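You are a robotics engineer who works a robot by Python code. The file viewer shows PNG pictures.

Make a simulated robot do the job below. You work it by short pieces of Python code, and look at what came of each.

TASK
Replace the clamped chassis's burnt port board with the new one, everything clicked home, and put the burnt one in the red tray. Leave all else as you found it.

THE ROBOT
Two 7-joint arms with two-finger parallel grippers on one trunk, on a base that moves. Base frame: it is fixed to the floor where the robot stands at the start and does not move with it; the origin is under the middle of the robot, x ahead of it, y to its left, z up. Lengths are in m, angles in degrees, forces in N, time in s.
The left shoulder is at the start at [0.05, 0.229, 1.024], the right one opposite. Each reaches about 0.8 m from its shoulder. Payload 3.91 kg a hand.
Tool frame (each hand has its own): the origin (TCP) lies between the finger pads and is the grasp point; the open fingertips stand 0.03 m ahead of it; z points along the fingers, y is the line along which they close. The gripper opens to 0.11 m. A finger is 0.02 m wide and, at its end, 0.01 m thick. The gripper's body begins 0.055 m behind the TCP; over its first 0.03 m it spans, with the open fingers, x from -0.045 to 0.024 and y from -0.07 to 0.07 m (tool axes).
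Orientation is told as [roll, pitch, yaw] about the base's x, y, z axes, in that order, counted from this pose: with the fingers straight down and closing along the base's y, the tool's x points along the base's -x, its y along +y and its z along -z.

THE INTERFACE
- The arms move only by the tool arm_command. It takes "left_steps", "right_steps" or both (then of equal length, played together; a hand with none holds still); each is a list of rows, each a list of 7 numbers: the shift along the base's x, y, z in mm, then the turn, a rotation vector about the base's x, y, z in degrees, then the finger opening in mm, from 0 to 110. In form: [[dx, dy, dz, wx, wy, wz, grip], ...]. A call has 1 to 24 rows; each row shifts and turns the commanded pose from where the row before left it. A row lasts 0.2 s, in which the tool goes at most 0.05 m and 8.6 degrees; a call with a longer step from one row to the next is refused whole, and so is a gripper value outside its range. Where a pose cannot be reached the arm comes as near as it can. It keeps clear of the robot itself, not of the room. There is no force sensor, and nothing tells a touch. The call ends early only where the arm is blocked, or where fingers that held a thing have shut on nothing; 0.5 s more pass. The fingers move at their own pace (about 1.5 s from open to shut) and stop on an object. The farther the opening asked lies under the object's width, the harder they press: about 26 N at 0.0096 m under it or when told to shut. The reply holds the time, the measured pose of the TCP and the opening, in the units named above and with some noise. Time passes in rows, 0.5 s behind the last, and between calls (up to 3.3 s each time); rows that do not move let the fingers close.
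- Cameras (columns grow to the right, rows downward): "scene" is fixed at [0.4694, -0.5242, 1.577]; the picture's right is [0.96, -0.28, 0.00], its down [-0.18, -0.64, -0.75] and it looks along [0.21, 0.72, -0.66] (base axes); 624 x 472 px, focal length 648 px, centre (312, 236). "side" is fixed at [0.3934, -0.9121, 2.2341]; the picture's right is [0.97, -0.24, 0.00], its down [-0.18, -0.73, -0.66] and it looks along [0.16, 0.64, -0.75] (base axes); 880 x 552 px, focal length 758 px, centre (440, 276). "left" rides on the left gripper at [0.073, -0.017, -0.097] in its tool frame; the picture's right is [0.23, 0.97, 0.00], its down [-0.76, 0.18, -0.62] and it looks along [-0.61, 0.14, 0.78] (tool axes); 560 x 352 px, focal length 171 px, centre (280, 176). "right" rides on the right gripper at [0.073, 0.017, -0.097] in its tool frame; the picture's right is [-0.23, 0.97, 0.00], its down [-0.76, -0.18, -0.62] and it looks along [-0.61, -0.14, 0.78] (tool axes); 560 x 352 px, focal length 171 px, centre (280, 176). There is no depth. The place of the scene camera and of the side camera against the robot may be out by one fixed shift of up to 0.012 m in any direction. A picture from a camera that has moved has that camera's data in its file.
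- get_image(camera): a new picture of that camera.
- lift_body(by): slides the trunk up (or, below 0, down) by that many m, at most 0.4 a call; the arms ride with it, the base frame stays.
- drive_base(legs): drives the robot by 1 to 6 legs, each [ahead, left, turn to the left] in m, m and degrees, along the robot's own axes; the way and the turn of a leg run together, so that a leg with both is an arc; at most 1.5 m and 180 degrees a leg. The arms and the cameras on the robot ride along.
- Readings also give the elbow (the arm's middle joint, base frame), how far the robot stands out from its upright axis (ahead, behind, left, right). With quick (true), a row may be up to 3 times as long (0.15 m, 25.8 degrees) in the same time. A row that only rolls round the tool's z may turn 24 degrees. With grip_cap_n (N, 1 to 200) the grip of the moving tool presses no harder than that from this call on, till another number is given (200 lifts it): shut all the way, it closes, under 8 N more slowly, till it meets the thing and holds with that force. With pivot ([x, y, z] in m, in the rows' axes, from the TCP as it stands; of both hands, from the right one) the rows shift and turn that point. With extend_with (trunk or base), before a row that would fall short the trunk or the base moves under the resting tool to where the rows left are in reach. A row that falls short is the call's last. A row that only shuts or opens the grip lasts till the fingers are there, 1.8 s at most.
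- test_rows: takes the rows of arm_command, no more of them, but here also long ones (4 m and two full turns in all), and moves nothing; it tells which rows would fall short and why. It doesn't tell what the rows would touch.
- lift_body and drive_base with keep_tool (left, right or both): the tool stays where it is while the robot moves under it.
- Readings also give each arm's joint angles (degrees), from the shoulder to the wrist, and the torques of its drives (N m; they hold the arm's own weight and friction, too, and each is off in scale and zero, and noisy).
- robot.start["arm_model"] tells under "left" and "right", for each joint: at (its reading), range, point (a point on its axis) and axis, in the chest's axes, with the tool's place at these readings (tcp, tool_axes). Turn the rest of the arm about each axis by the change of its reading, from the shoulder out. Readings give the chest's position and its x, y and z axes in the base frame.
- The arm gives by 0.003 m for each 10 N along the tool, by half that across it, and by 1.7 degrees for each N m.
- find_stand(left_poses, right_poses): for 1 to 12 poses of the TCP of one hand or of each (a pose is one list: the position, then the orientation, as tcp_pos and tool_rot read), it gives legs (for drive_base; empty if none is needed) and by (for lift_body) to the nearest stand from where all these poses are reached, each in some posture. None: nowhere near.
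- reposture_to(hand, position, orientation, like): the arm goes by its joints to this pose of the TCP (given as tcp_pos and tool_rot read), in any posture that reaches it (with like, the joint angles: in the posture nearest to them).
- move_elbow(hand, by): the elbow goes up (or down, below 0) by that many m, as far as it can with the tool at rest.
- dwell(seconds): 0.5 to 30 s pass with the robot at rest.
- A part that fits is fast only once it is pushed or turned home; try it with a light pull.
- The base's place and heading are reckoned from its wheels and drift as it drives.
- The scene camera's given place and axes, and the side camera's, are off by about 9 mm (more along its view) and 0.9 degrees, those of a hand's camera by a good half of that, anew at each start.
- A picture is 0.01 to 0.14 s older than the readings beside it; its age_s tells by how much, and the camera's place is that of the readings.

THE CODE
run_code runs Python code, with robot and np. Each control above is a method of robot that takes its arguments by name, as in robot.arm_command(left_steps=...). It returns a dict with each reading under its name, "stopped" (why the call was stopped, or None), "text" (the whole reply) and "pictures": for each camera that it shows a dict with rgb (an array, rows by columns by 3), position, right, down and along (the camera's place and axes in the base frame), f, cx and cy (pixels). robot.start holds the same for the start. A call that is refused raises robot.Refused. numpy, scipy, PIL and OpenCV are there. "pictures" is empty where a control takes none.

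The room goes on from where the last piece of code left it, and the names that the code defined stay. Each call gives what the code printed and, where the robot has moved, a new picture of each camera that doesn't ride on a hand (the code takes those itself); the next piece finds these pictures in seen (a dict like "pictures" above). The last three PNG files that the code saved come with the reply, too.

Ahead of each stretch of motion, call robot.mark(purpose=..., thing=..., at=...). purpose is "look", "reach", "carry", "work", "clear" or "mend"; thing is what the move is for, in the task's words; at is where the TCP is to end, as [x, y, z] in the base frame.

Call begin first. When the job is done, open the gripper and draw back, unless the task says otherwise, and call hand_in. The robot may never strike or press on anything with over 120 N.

Request:
begin()

```text
The code runs in /workdir/runs/start0.
clock: 0.0
left_tcp_pos: [0.5266, 0.179, 1.0953]
left_tool_rot: [0.0, -0.1, 0.0]
left_gripper_width: 0.1101
left_joint angles: [116.0, 24.6, -84.6, 61.1, -76.0, 115.2, -139.2]
left_joint torques: [19.6, 0.28, 2.81, -0.52, 0.19, 0.21, 0.03]
left_elbow: [0.3085, 0.3391, 1.1517]
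right_tcp_pos: [0.3671, -0.1943, 1.0109]
right_tool_rot: [0.2, -0.1, 0.0]
right_gripper_width: 0.1102
right_joint angles: [98.7, 47.5, -65.3, 114.2, -70.4, 115.2, -107.5]
right_joint torques: [10.84, -0.93, 5.47, -1.35, 0.01, 0.04, 0.0]
right_elbow: [0.2671, -0.4449, 1.0633]
trunk travel left (down, up): [-0.244, 0.259]
robot x, y, heading: [-0.0013, -0.0021, -0.3]
stands out: [0.575, 0.295, 0.405, 0.514]
chest position: [-0.0007, -0.0009, 1.0246]
chest axes: [[1.0, 0.0, 0.0], [0.0, 1.0, 0.0], [0.0, 0.0, 1.0]]
at 0 s; pictures: scene, side
```

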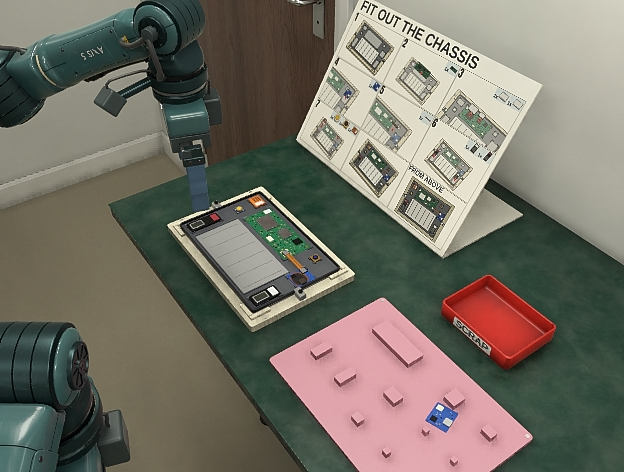

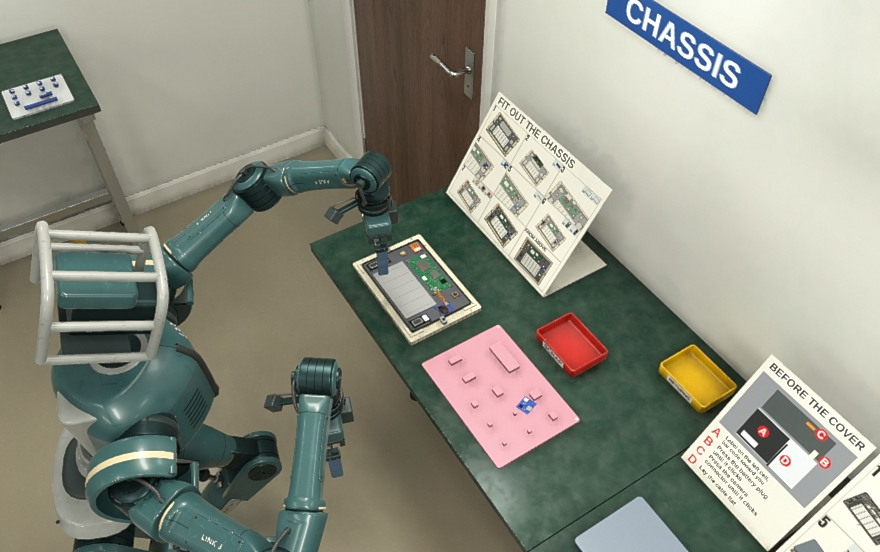

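```python
from PIL import Image
import cv2, os
print(robot.start.keys())
print(robot.start['text'])
print(robot.start['arm_model'])
P={}
for c in ['scene','side','left','right']:
    r=robot.get_image(camera=c)
    P[c]=r['pictures'][c]
    print(c,{k:v for k,v in P[c].items() if k!='rgb'})
    Image.fromarray(P[c]['rgb']).save(f'{c}0.png')
def crop(p,box,s,name):
    a=p['rgb'] if isinstance(p,dict) else p
    im=Image.fromarray(a).crop(box)
    im=im.resize((int(im.width*s),int(im.height*s)),Image.BICUBIC); im.save(name); return im
crop(P['scene'],(160,175,370,340),6,'a.png')
crop(P['scene'],(290,0,550,260),5,'b.png')
crop(P['left'],(0,0,560,352),2,'c.png')
```

```text
dict_keys(['stopped', 'text', 'clock', 'left_tcp_pos', 'left_tool_rot', 'left_gripper_width', 'left_joint angles', 'left_joint torques', 'left_elbow', 'right_tcp_pos', 'right_tool_rot', 'right_gripper_width', 'right_joint angles', 'right_joint torques', 'right_elbow', 'trunk travel left (down, up)', 'robot x, y, heading', 'stands out', 'chest position', 'chest axes', 'pictures', 'arm_model'])
clock: 0.0
left_tcp_pos: [0.5266, 0.179, 1.0953]
left_tool_rot: [0.0, -0.1, 0.0]
left_gripper_width: 0.1101
left_joint angles: [116.0, 24.6, -84.6, 61.1, -76.0, 115.2, -139.2]
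left_joint torques: [19.6, 0.28, 2.81, -0.52, 0.19, 0.21, 0.03]
left_elbow: [0.3085, 0.3391, 1.1517]
right_tcp_pos: [0.3671, -0.1943, 1.0109]
right_tool_rot: [0.2, -0.1, 0.0]
right_gripper_width: 0.1102
right_joint angles: [98.7, 47.5, -65.3, 114.2, -70.4, 115.2, -107.5]
right_joint torques: [10.84, -0.93, 5.47, -1.35, 0.01, 0.04, 0.0]
right_elbow: [0.2671, -0.4449, 1.0633]
trunk travel left (down, up): [-0.244, 0.259]
robot x, y, heading: [-0.0013, -0.0021, -0.3]
stands out: [0.575, 0.295, 0.405, 0.514]
chest position: [-0.0007, -0.0009, 1.0246]
chest axes: [[1.0, 0.0, 0.0], [0.0, 1.0, 0.0], [0.0, 0.0, 1.0]]
{'left': {'at': [115.96, 24.6, -84.55, 61.1, -76.01, 115.16, -139.17], 'range': [[-66.0, 170.0], [-23.0, 147.0], [-147.0, 147.0], [2.0, 144.0], [-164.0, 164.0], [-115.0, 115.0], [-172.0, 172.0]], 'point': [[0.05, 0.1646, 0.0], [0.05, 0.229, 0.0], [0.126, 0.2677, 0.037], [0.31, 0.34, 0.1287], [0.3869, 0.2992, 0.174], [0.5266, 0.1786, 0.2609], [0.5267, 0.1786, 0.2059]], 'axis': [[0.0, -1.0, 0.0], [-0.4378, 0.0, 0.8991], [-0.8175, -0.4163, -0.398], [0.4713, -0.0863, -0.8777], [-0.6849, 0.5912, -0.4259], [0.6531, 0.7573, 0.0009], [-0.0012, -0.0002, 1.0]], 'slides': [False, False, False, False, False, False, False], 'tcp': [0.5268, 0.1787, 0.0709], 'tool_axes': [[-1.0, -0.0009, -0.0012], [-0.0009, 1.0, 0.0002], [0.0012, 0.0002, -1.0]]}, 'right': {'at': [98.66, 47.47, -65.25, 114.17, -70.38, 115.16, -107.52], 'range': [[-66.0, 170.0], [-23.0, 147.0], [-147.0, 147.0], [2.0, 144.0], [-164.0, 164.0], [-115.0, 115.0], [-172.0, 172.0]], 'point': [[0.05, -0.1646, 0.0], [0.05, -0.229, 0.0], [0.1121, -0.2975, 0.0095], [0.2691, -0.4452, 0.0419], [0.3124, -0.3709, 0.089], [0.368, -0.1951, 0.1763], [0.368, -0.1949, 0.1213]], 'axis': [[0.0, -1.0, 0.0], [0.1507, 0.0, -0.9886], [0.6682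, -0.737, 0.1018], [-0.4418, -0.2829, 0.8513], [0.2726, 0.8618, 0.4278], [-0.9534, 0.3016, -0.0001], [0.001, 0.0028, -1.0]], 'slides': [False, False, False, False, False, False, False], 'tcp': [0.3682, -0.1945, -0.0137], 'tool_axes': [[-1.0, 0.0006, -0.001], [0.0006, 1.0, 0.0028], [0.001, 0.0028, -1.0]]}}
scene {'position': array([ 0.4694, -0.5242,  1.577 ]), 'right': array([ 0.9606, -0.2778,  0.    ]), 'down': array([-0.1842, -0.637 , -0.7485]), 'along': array([ 0.2079,  0.7191, -0.6631]), 'f': 648.4, 'cx': 312.0, 'cy': 236.0, 'age_s': 0.079}
side {'position': array([ 0.3934, -0.9121,  2.2341]), 'right': array([ 0.9719, -0.2356,  0.    ]), 'down': array([-0.1767, -0.7291, -0.6611]), 'along': array([ 0.1557,  0.6425, -0.7503]), 'f': 758.3, 'cx': 440.0, 'cy': 276.0, 'age_s': 0.069}
left {'position': array([0.4538, 0.1624, 1.1921]), 'right': array([-2.285e-01,  9.736e-01,  4.000e-04]), 'down': array([0.7598, 0.1781, 0.6252]), 'along': array([ 0.6086,  0.1431, -0.7804]), 'f': 170.9, 'cx': 280.0, 'cy': 176.0, 'age_s': 0.096}
right {'position': array([ 0.2933, -0.1779,  1.1077]), 'right': array([0.229 , 0.9734, 0.0038]), 'down': array([ 0.7606, -0.1815,  0.6234]), 'along': array([ 0.6075, -0.1398, -0.7819]), 'f': 170.9, 'cx': 280.0, 'cy': 176.0, 'age_s': 0.081}
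at 0 s; pictures: a.png, b.png, c.png
```

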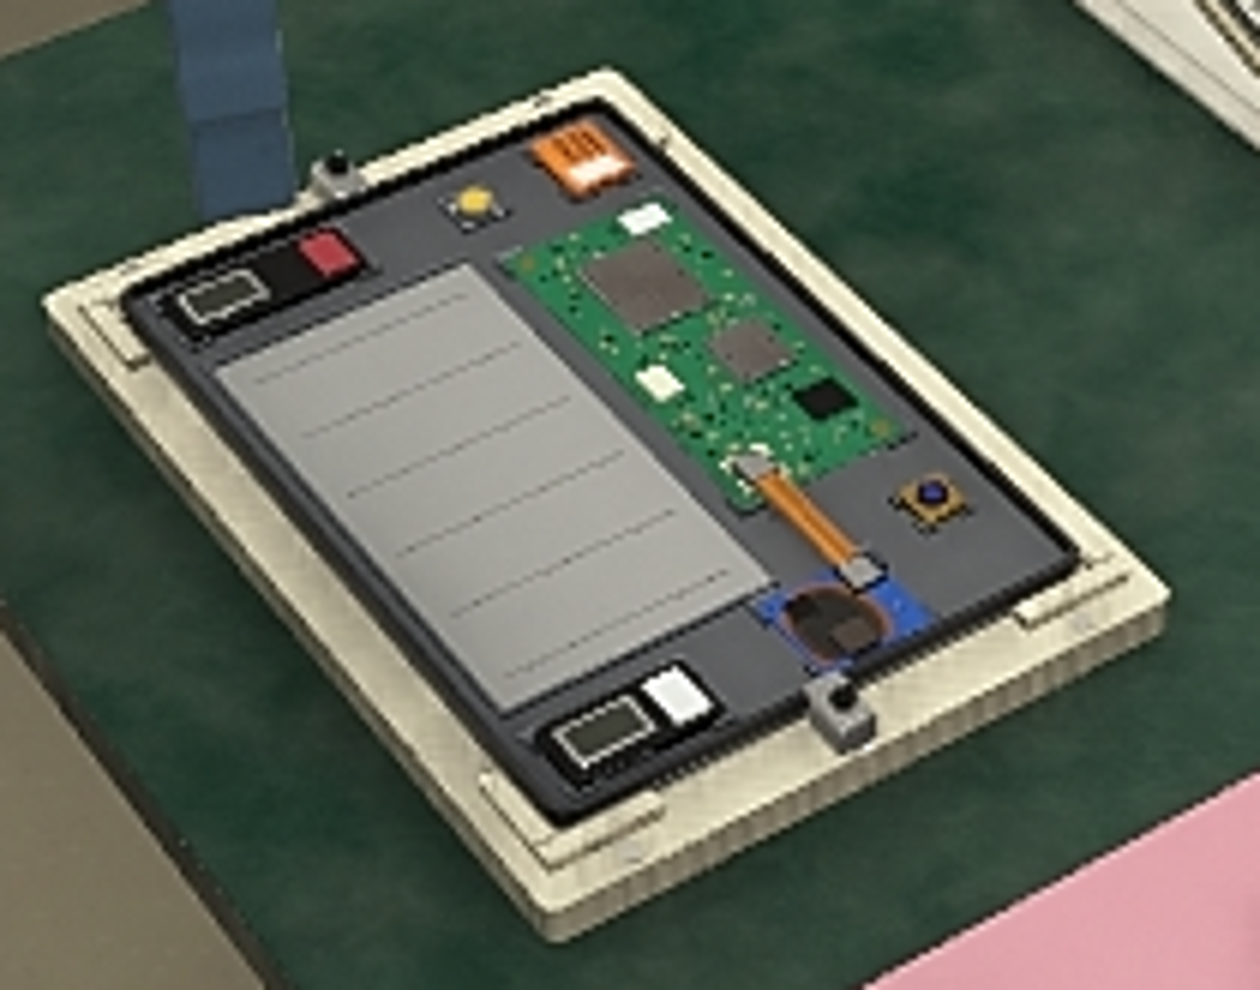

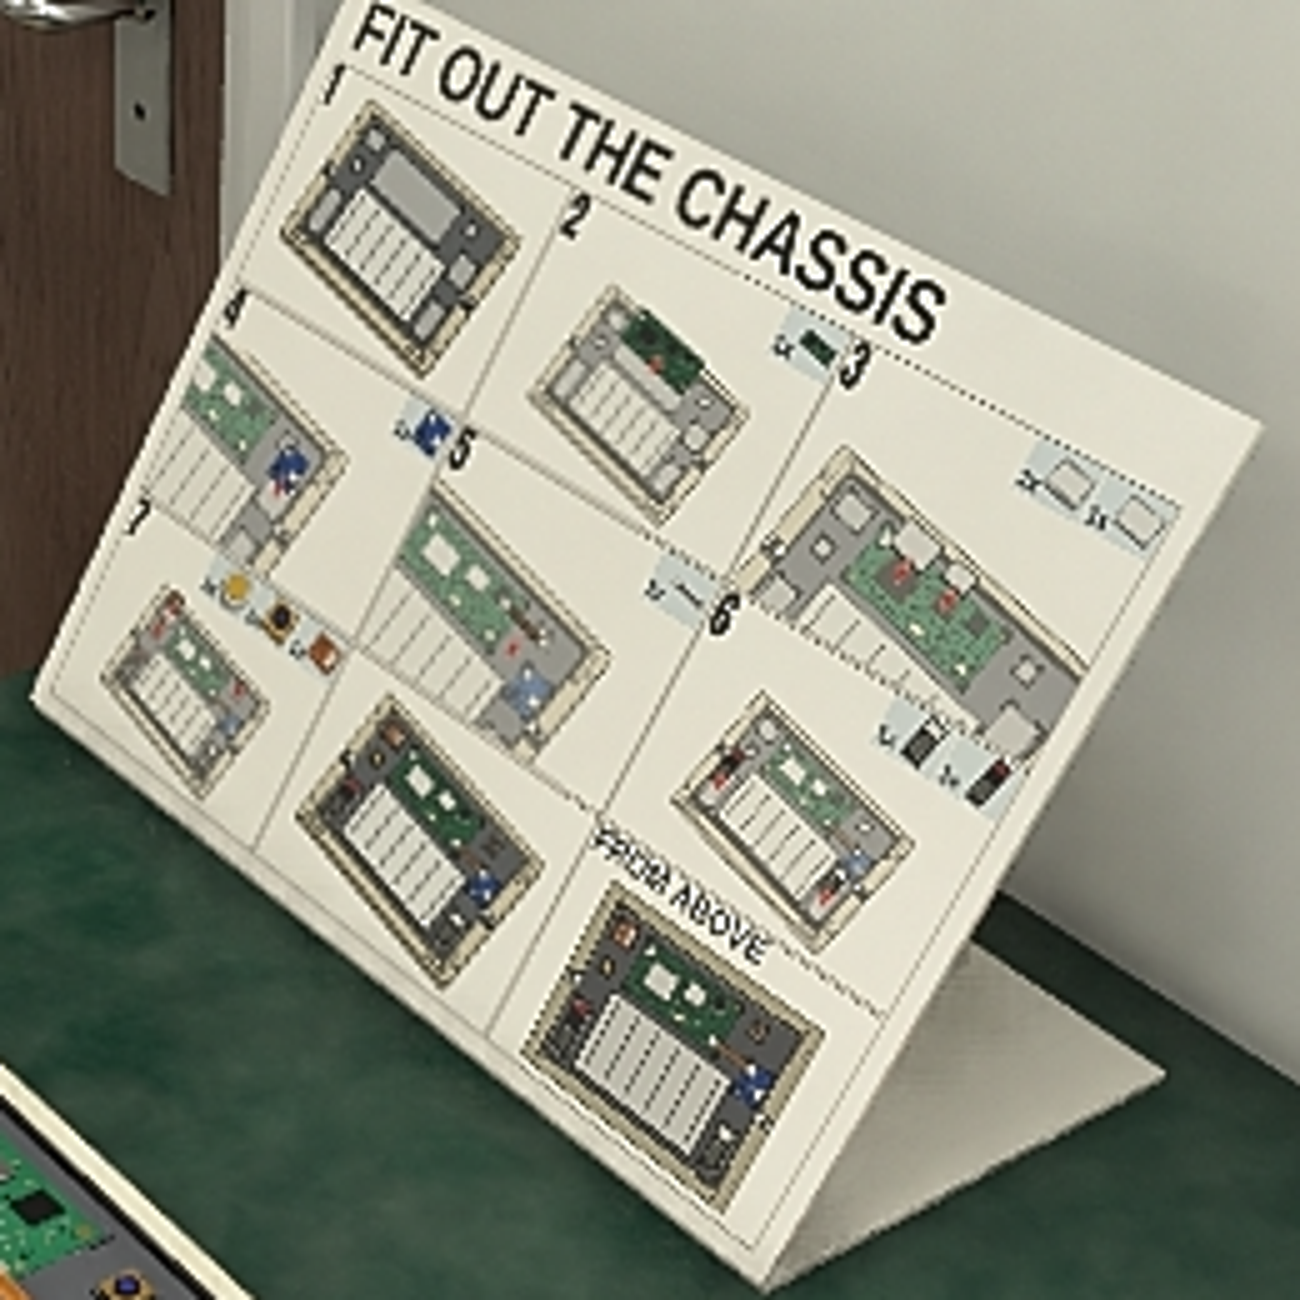

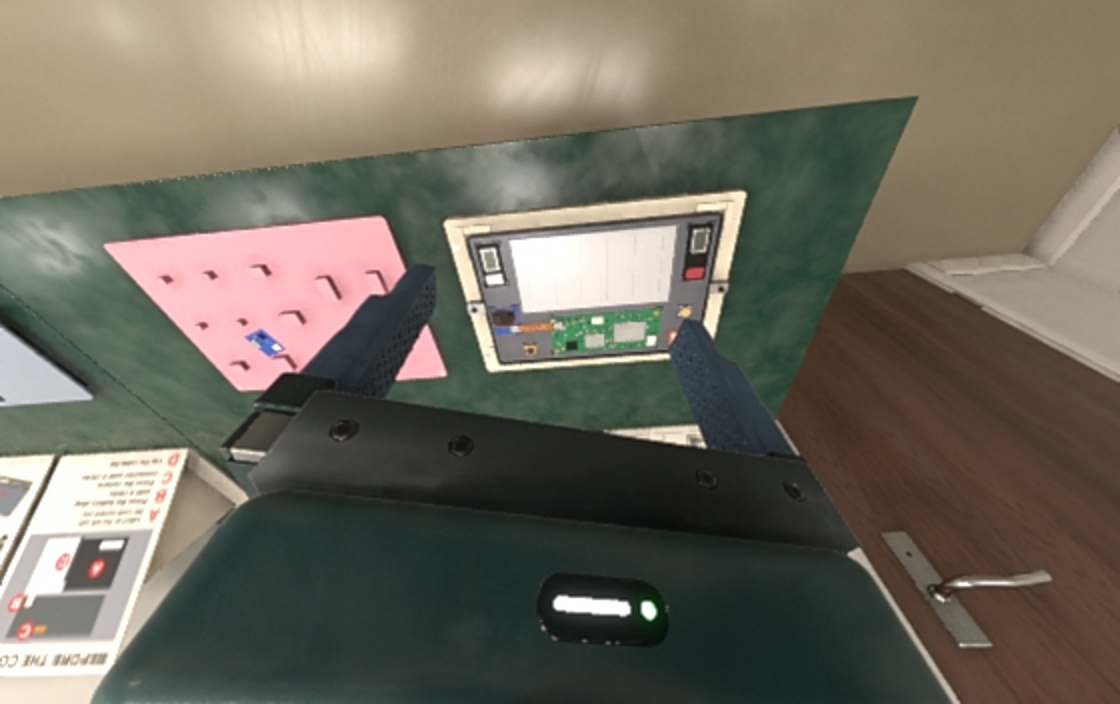

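```python
def grab(c,n=8):
    ims=[]
    for i in range(n):
        p=robot.get_image(camera=c)['pictures'][c]; ims.append(p['rgb'].astype(np.float32))
    q=dict(p); q['f32']=np.mean(ims,0); q['rgb']=np.clip(q['f32']+.5,0,255).astype(np.uint8); q['sd']=np.std(ims,0).mean()
    return q
S0={c:grab(c) for c in ['scene','side','left','right']}
print({c:S0[c]['sd'] for c in S0})
def crop(p,box,s,name,mode=Image.LANCZOS):
    a=p['rgb'] if isinstance(p,dict) else p
    im=Image.fromarray(a).crop(box)
    im=im.resize((int(im.width*s),int(im.height*s)),mode); 
    if name: im.save(name)
    return im
crop(S0['scene'],(265,235,345,310),14,'a.png')
crop(S0['scene'],(405,380,485,450),14,'b.png')
crop(S0['right'],(0,0,560,352),2,'c.png')
print(robot.get_image(camera='scene')['text'])
```

```text
{'scene': np.float32(0.6892594), 'side': np.float32(0.709706), 'left': np.float32(3.9185812), 'right': np.float32(4.883075)}
taken
at 0 s; pictures: a.png, b.png, c.png
```

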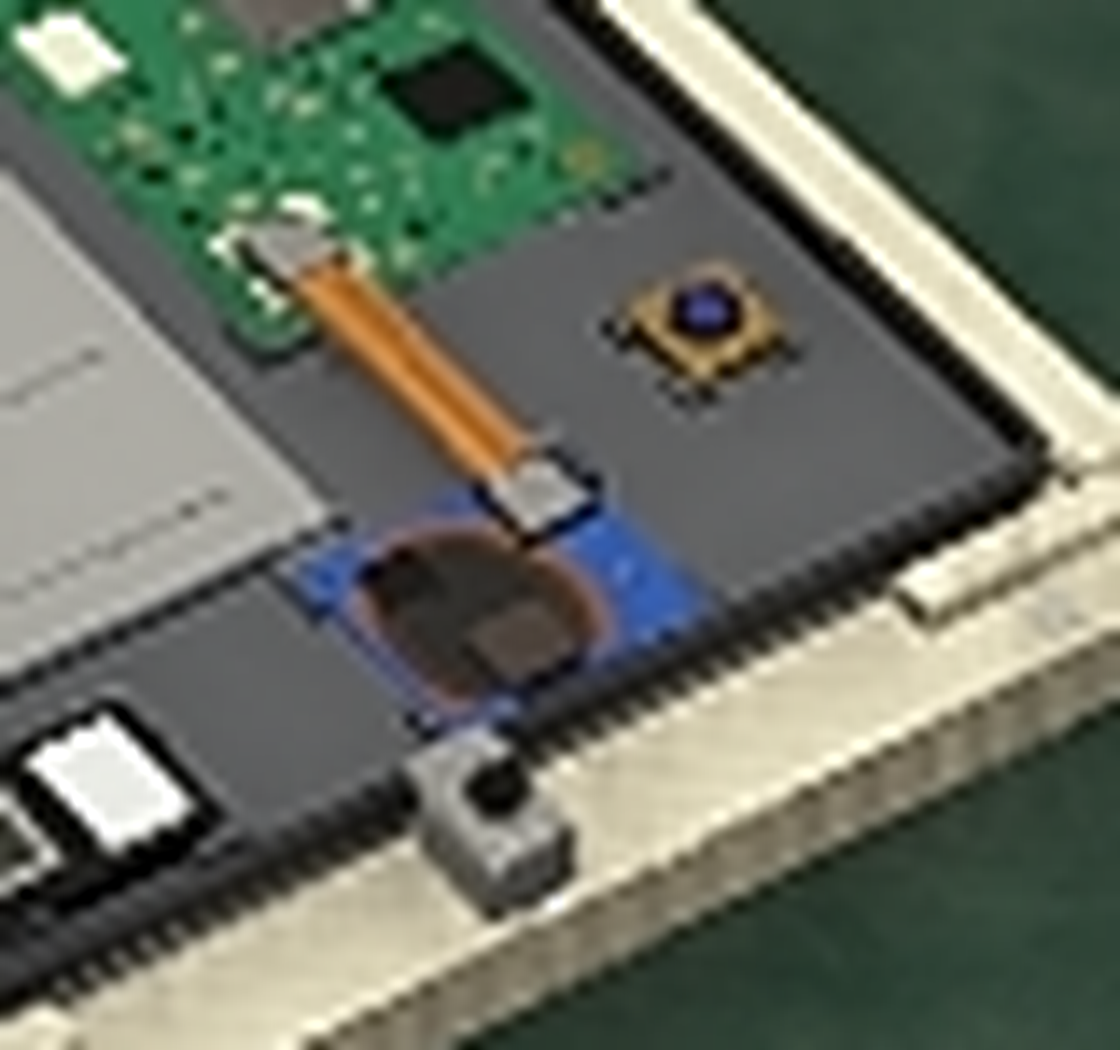

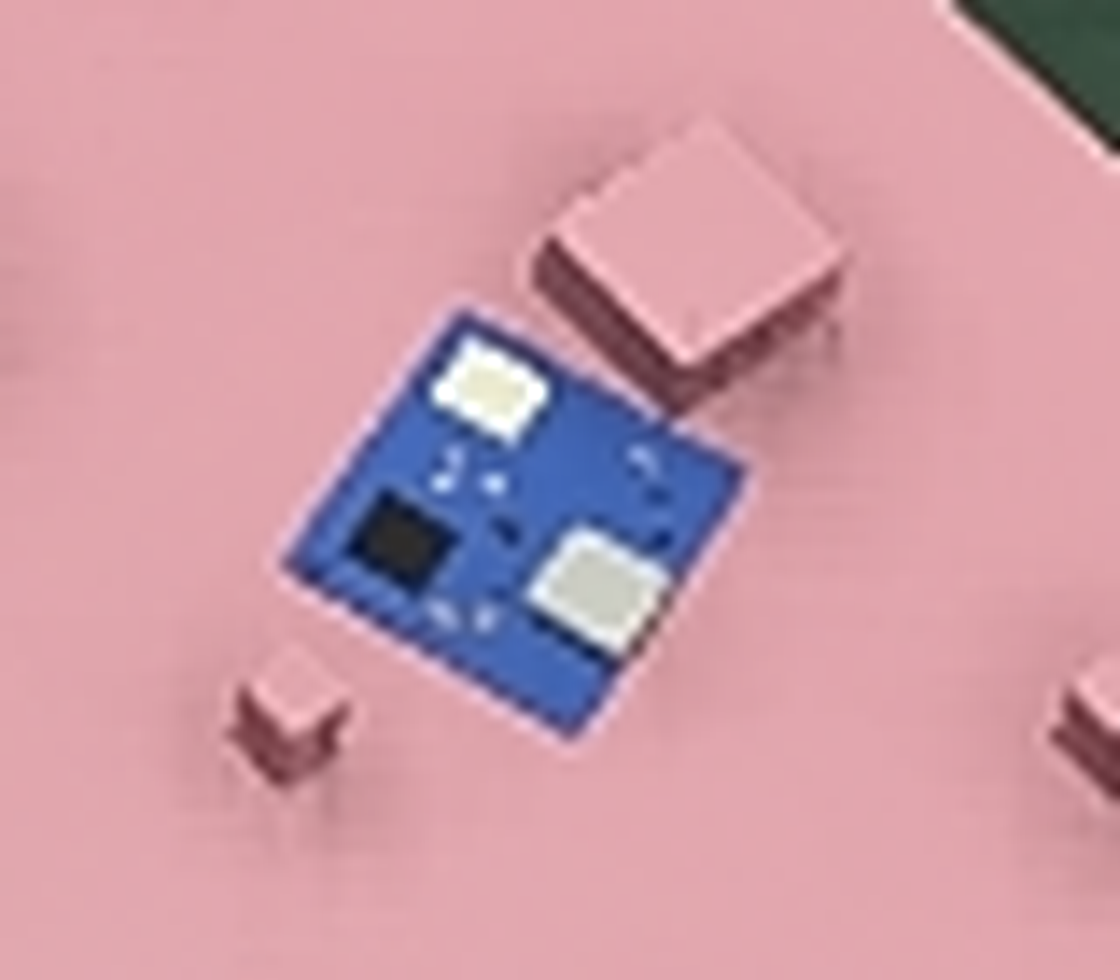

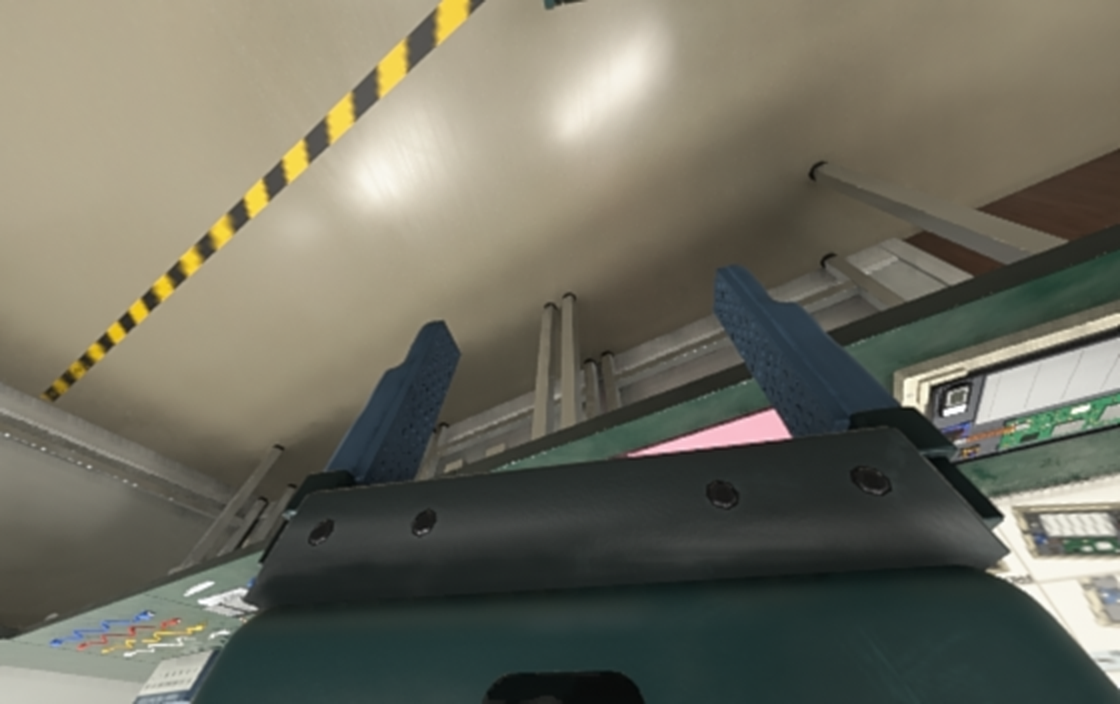

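```python
def ray(p,uv):
    d=np.array(p['along'])+np.array(p['right'])*(uv[0]-p['cx'])/p['f']+np.array(p['down'])*(uv[1]-p['cy'])/p['f']
    return np.array(p['position']),d/np.linalg.norm(d)
def proj(p,X):
    d=np.asarray(X)-p['position']; z=d@p['along']
    return np.stack([p['cx']+p['f']*(d@p['right'])/z,p['cy']+p['f']*(d@p['down'])/z],-1)
def onz(p,uv,z):
    o,d=ray(p,uv); return o+d*(z-o[2])/d[2]
def tri(obs):
    A=np.zeros((3,3));b=np.zeros(3)
    for p,uv in obs:
        o,d=ray(p,uv);M=np.eye(3)-np.outer(d,d);A+=M;b+=M@o
    X=np.linalg.solve(A,b); return X,[np.round(proj(p,X)-uv,1) for p,uv in obs]
np.set_printoptions(precision=4,suppress=True,linewidth=150)
crop(S0['left'],(210,85,390,200),7,'a.png')
crop(S0['side'],(345,225,495,350),8,'b.png')
crop(S0['left'],(40,95,230,205),7,'c.png')
```

```text
at 0 s; pictures: a.png, b.png, c.png
```

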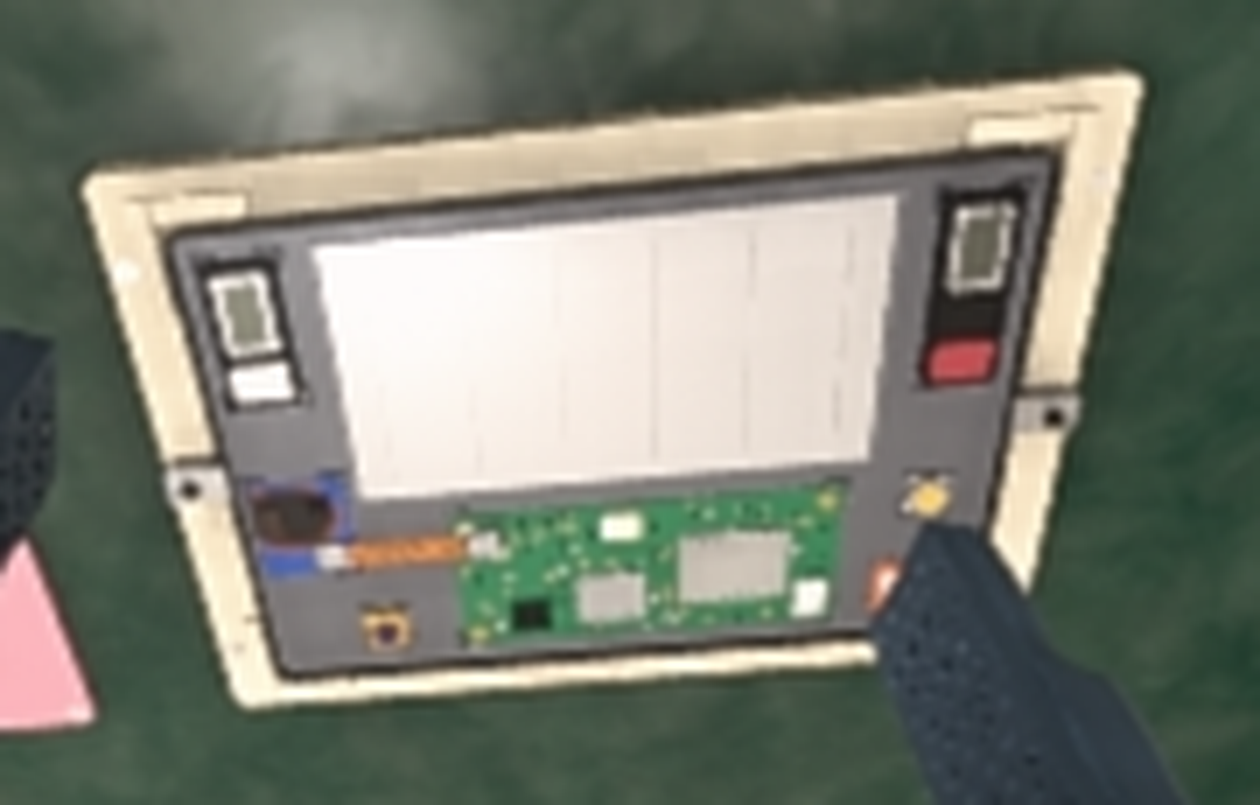

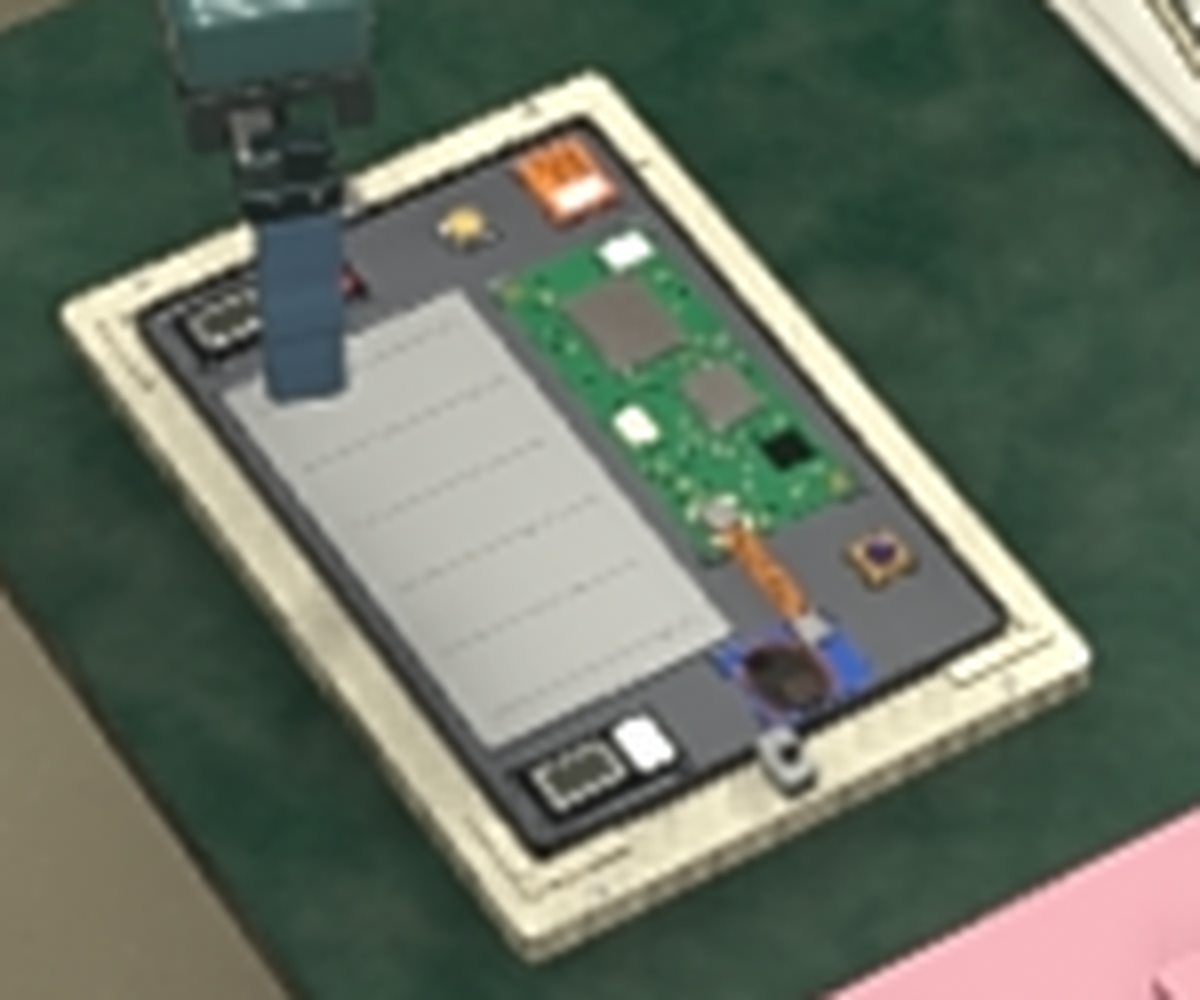

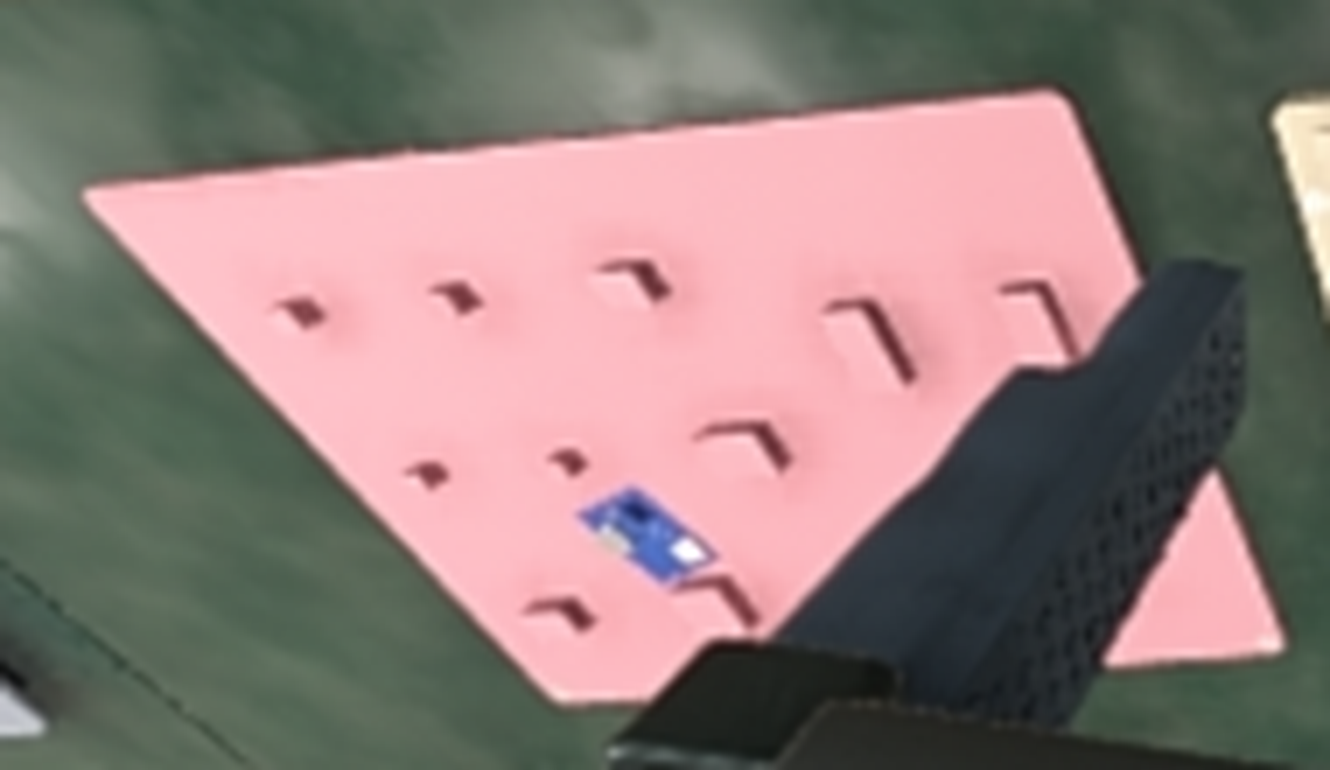

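```python
def C(box,s): return lambda x,y: np.array([box[0]+x/s,box[1]+y/s])
sc=C((160,175),6); le=C((210,85),7); si=C((345,225),8); lm=C((40,95),7); sm=C((405,380),14); sz=C((265,235),14)
pts={
'yellow':[sc(474,200),le(929,497),si(464,220)],
'lens':[sz(706,310),le(386,633),si(880,551)],
'white1':[sc(660,382),le(620,526),si(635,424)],
'white2':[sc(644,217),le(808,597),si(626,249)],
'chip':[sc(824,396),le(531,614),si(786,448)],
'spkwhite':[sc(675,696),le(261,383),si(643,741)],
'clampR':[sz(497,778),le(188,489),si(788,757)],
'plugA':[sz(288,247),le(484,544),si(721,513)],
'plugB':[sz(537,494),le(331,557),si(813,627)],
'c1':[sc(552,912),le(85,178),si(533,940)],
'c2':[sc(1172,592),le(240,710),si(1093,657)],
'c3':[sc(42,300),le(1143,72),si(60,312)],
}
for k,v in pts.items():
    X,e=tri([(S0['scene'],v[0]),(S0['left'],v[1]),(S0['side'],v[2])]); X2,e2=tri([(S0['scene'],v[0]),(S0['left'],v[1])]); print(k,X,e,X2)
pm={'nb1':[sm(462,308),lm(720,556)],'nb2':[sm(752,466),lm(668,584)],'nb3':[sm(572,742),lm(578,516)],'nb4':[sm(282,562),lm(634,487)],
'ped_c':[sm(552,230),lm(720,580)],'ped_d':[sm(686,368),lm(675,590)],'sp':[sm(296,692),lm(558,470)]}
for k,v in pm.items():
    X,e=tri([(S0['scene'],v[0]),(S0['left'],v[1])]); print(k,X,e)
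crop(S0['side'],(490,375,570,450),14,'a.png')
crop(S0['left'],(100,145,170,200),16,'b.png')
crop(S0['scene'],(260,260,570,472),4,'c.png')
```

```text
yellow [0.5966 0.3235 0.8977] [array([ 5.4, -5.1]), array([-0.3, -3.6]), array([-1.8,  1.4])] [0.5927 0.3194 0.9007]
lens [0.6891 0.1818 0.8863] [array([ 6.1, -4. ]), array([-0.7, -3.4]), array([-2.2, -0.1])] [0.6843 0.1808 0.8903]
white1 [0.6307 0.2424 0.8888] [array([ 5.9, -4.5]), array([-0.6, -3.8]), array([-1.9,  0.4])] [0.6269 0.2406 0.8919]
white2 [0.6412 0.3056 0.894 ] [array([ 5.5, -4.4]), array([-0.5, -2.9]), array([-2.4,  0.9])] [0.6356 0.3012 0.8988]
chip [0.6715 0.2255 0.8868] [array([ 5.8, -3.9]), array([-0.6, -3.1]), array([-2.3,  0.1])] [0.6665 0.2237 0.891 ]
spkwhite [0.6092 0.1323 0.8831] [array([ 7. , -4.1]), array([-0.8, -5.2]), array([-1.4, -0.3])] [0.6068 0.1324 0.8856]
clampR [0.6469 0.1156 0.8875] [array([ 6.6, -3. ]), array([-0.9, -4.4]), array([-1.6, -1. ])] [0.6438 0.1163 0.8912]
plugA [0.6473 0.2047 0.8873] [array([ 6.3, -4.4]), array([-0.6, -3.7]), array([-2.1,  0.3])] [0.6431 0.2033 0.8906]
plugB [0.664  0.1601 0.8848] [array([ 6.6, -4. ]), array([-0.7, -3.8]), array([-2.1, -0.2])] [0.6598 0.1596 0.8885]
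c1 [0.5668 0.0805 0.8714] [array([ 7.7, -3.2]), array([-0.9, -6.3]), array([-1. , -0.7])] [0.5654 0.0812 0.8736]
c2 [0.7411 0.1383 0.8767] [array([ 6.7, -3.8]), array([-0.8, -3.5]), array([-2.4, -0.7])] [0.7355 0.1383 0.8815]
c3 [0.4777 0.33   0.8818] [array([ 6.9, -4.2]), array([ 2.7, -8.2]), array([-0.,  1.])] [0.4776 0.3301 0.88  ]
nb1 [ 0.7669 -0.1014  0.8668] [array([ 4.4, -5.2]), array([-0.9, -3.7])]
nb2 [ 0.7857 -0.1233  0.8655] [array([ 4.5, -5.4]), array([-0.9, -3.6])]
nb3 [ 0.7593 -0.1443  0.8654] [array([ 5.4, -6. ]), array([-1.2, -4.2])]
nb4 [ 0.7412 -0.1214  0.8668] [array([ 5.2, -5.7]), array([-1.2, -4.2])]
ped_c [ 0.7748 -0.0999  0.8721] [array([ 3.7, -4.5]), array([-0.8, -3.1])]
ped_d [ 0.7815 -0.116   0.8721] [array([ 4.3, -5.3]), array([-0.9, -3.6])]
sp [ 0.7345 -0.1376  0.8729] [array([ 5.2, -5.5]), array([-1.2, -4.2])]
at 0 s; pictures: a.png, b.png, c.png
```

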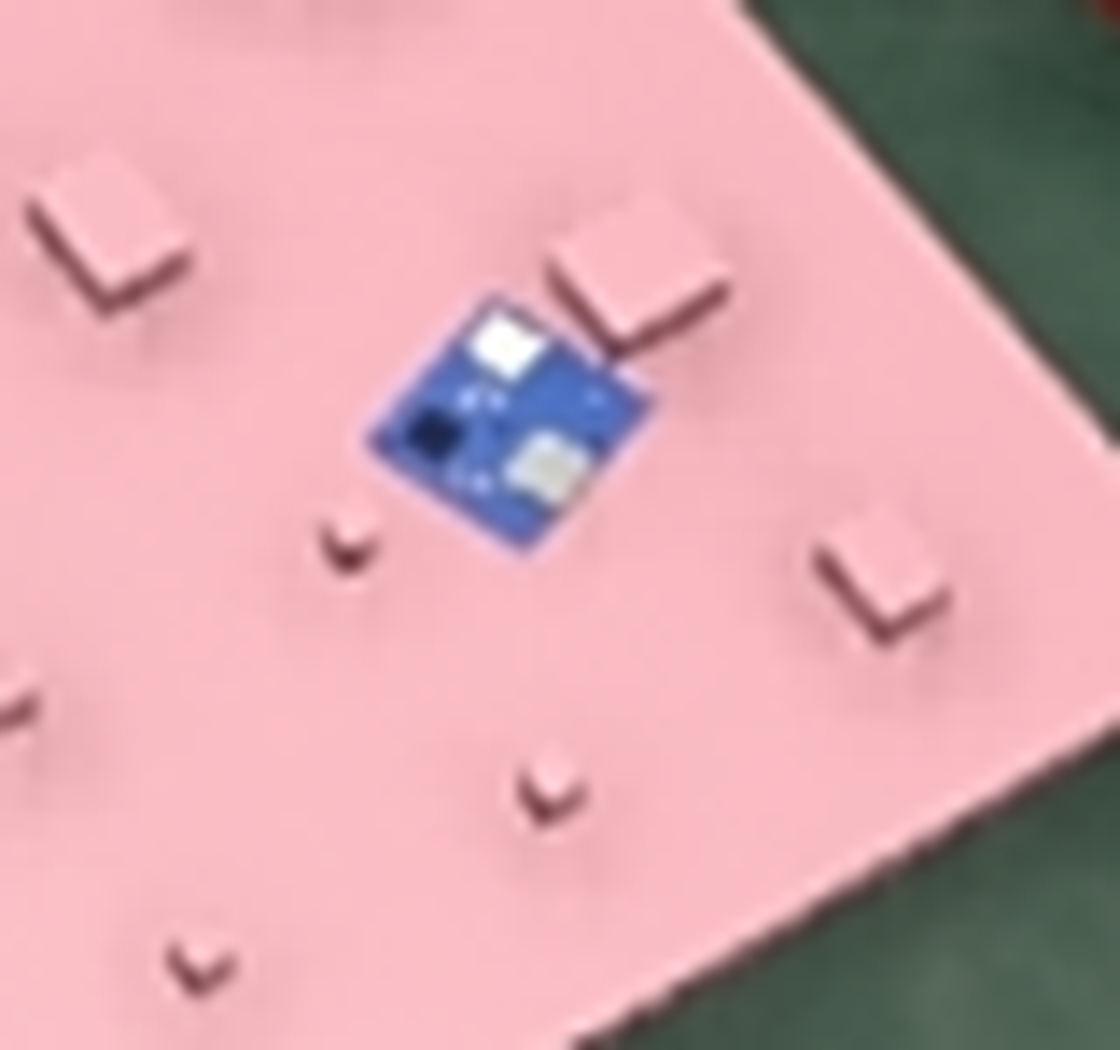

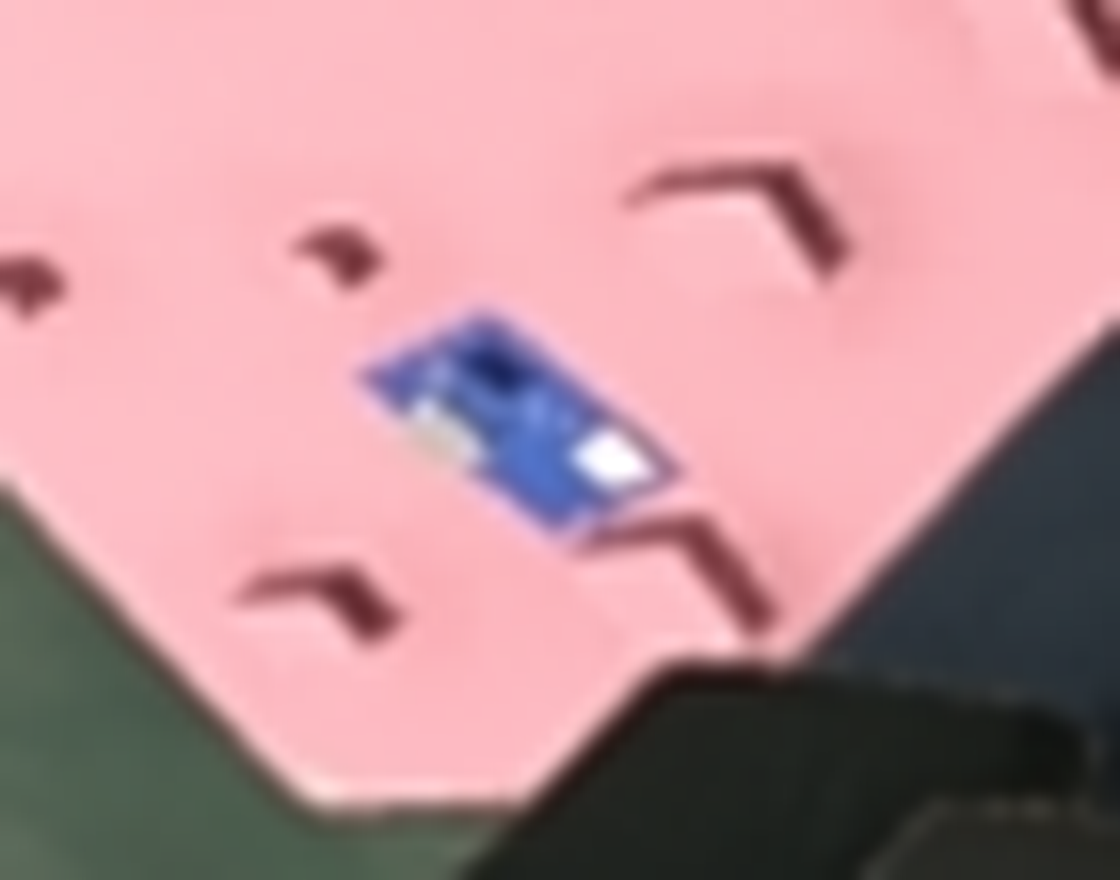

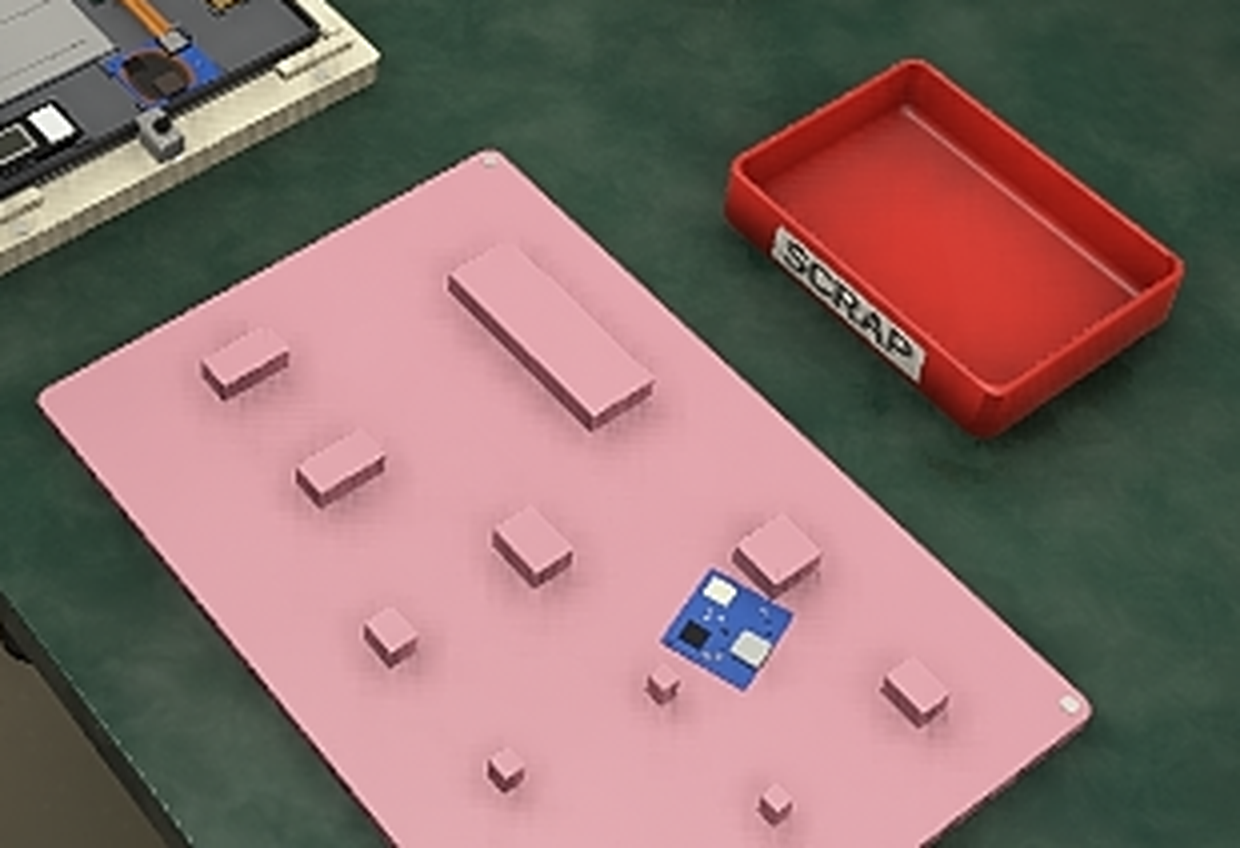

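```python
crop(S0['left'],(150,120,240,210),10,'a.png')
crop(S0['left'],(320,145,410,235),10,'b.png')
im=Image.new('RGB',(1500,900))
im.paste(crop(S0['scene'],(165,130,225,220),10,None),(0,0))
im.paste(crop(S0['side'],(358,195,403,285),10,None),(600,0))
im.paste(crop(S0['side'],(313,395,358,485),10,None),(1050,0))
im.save('c.png')
```

```text
at 0 s; pictures: a.png, b.png, c.png
```

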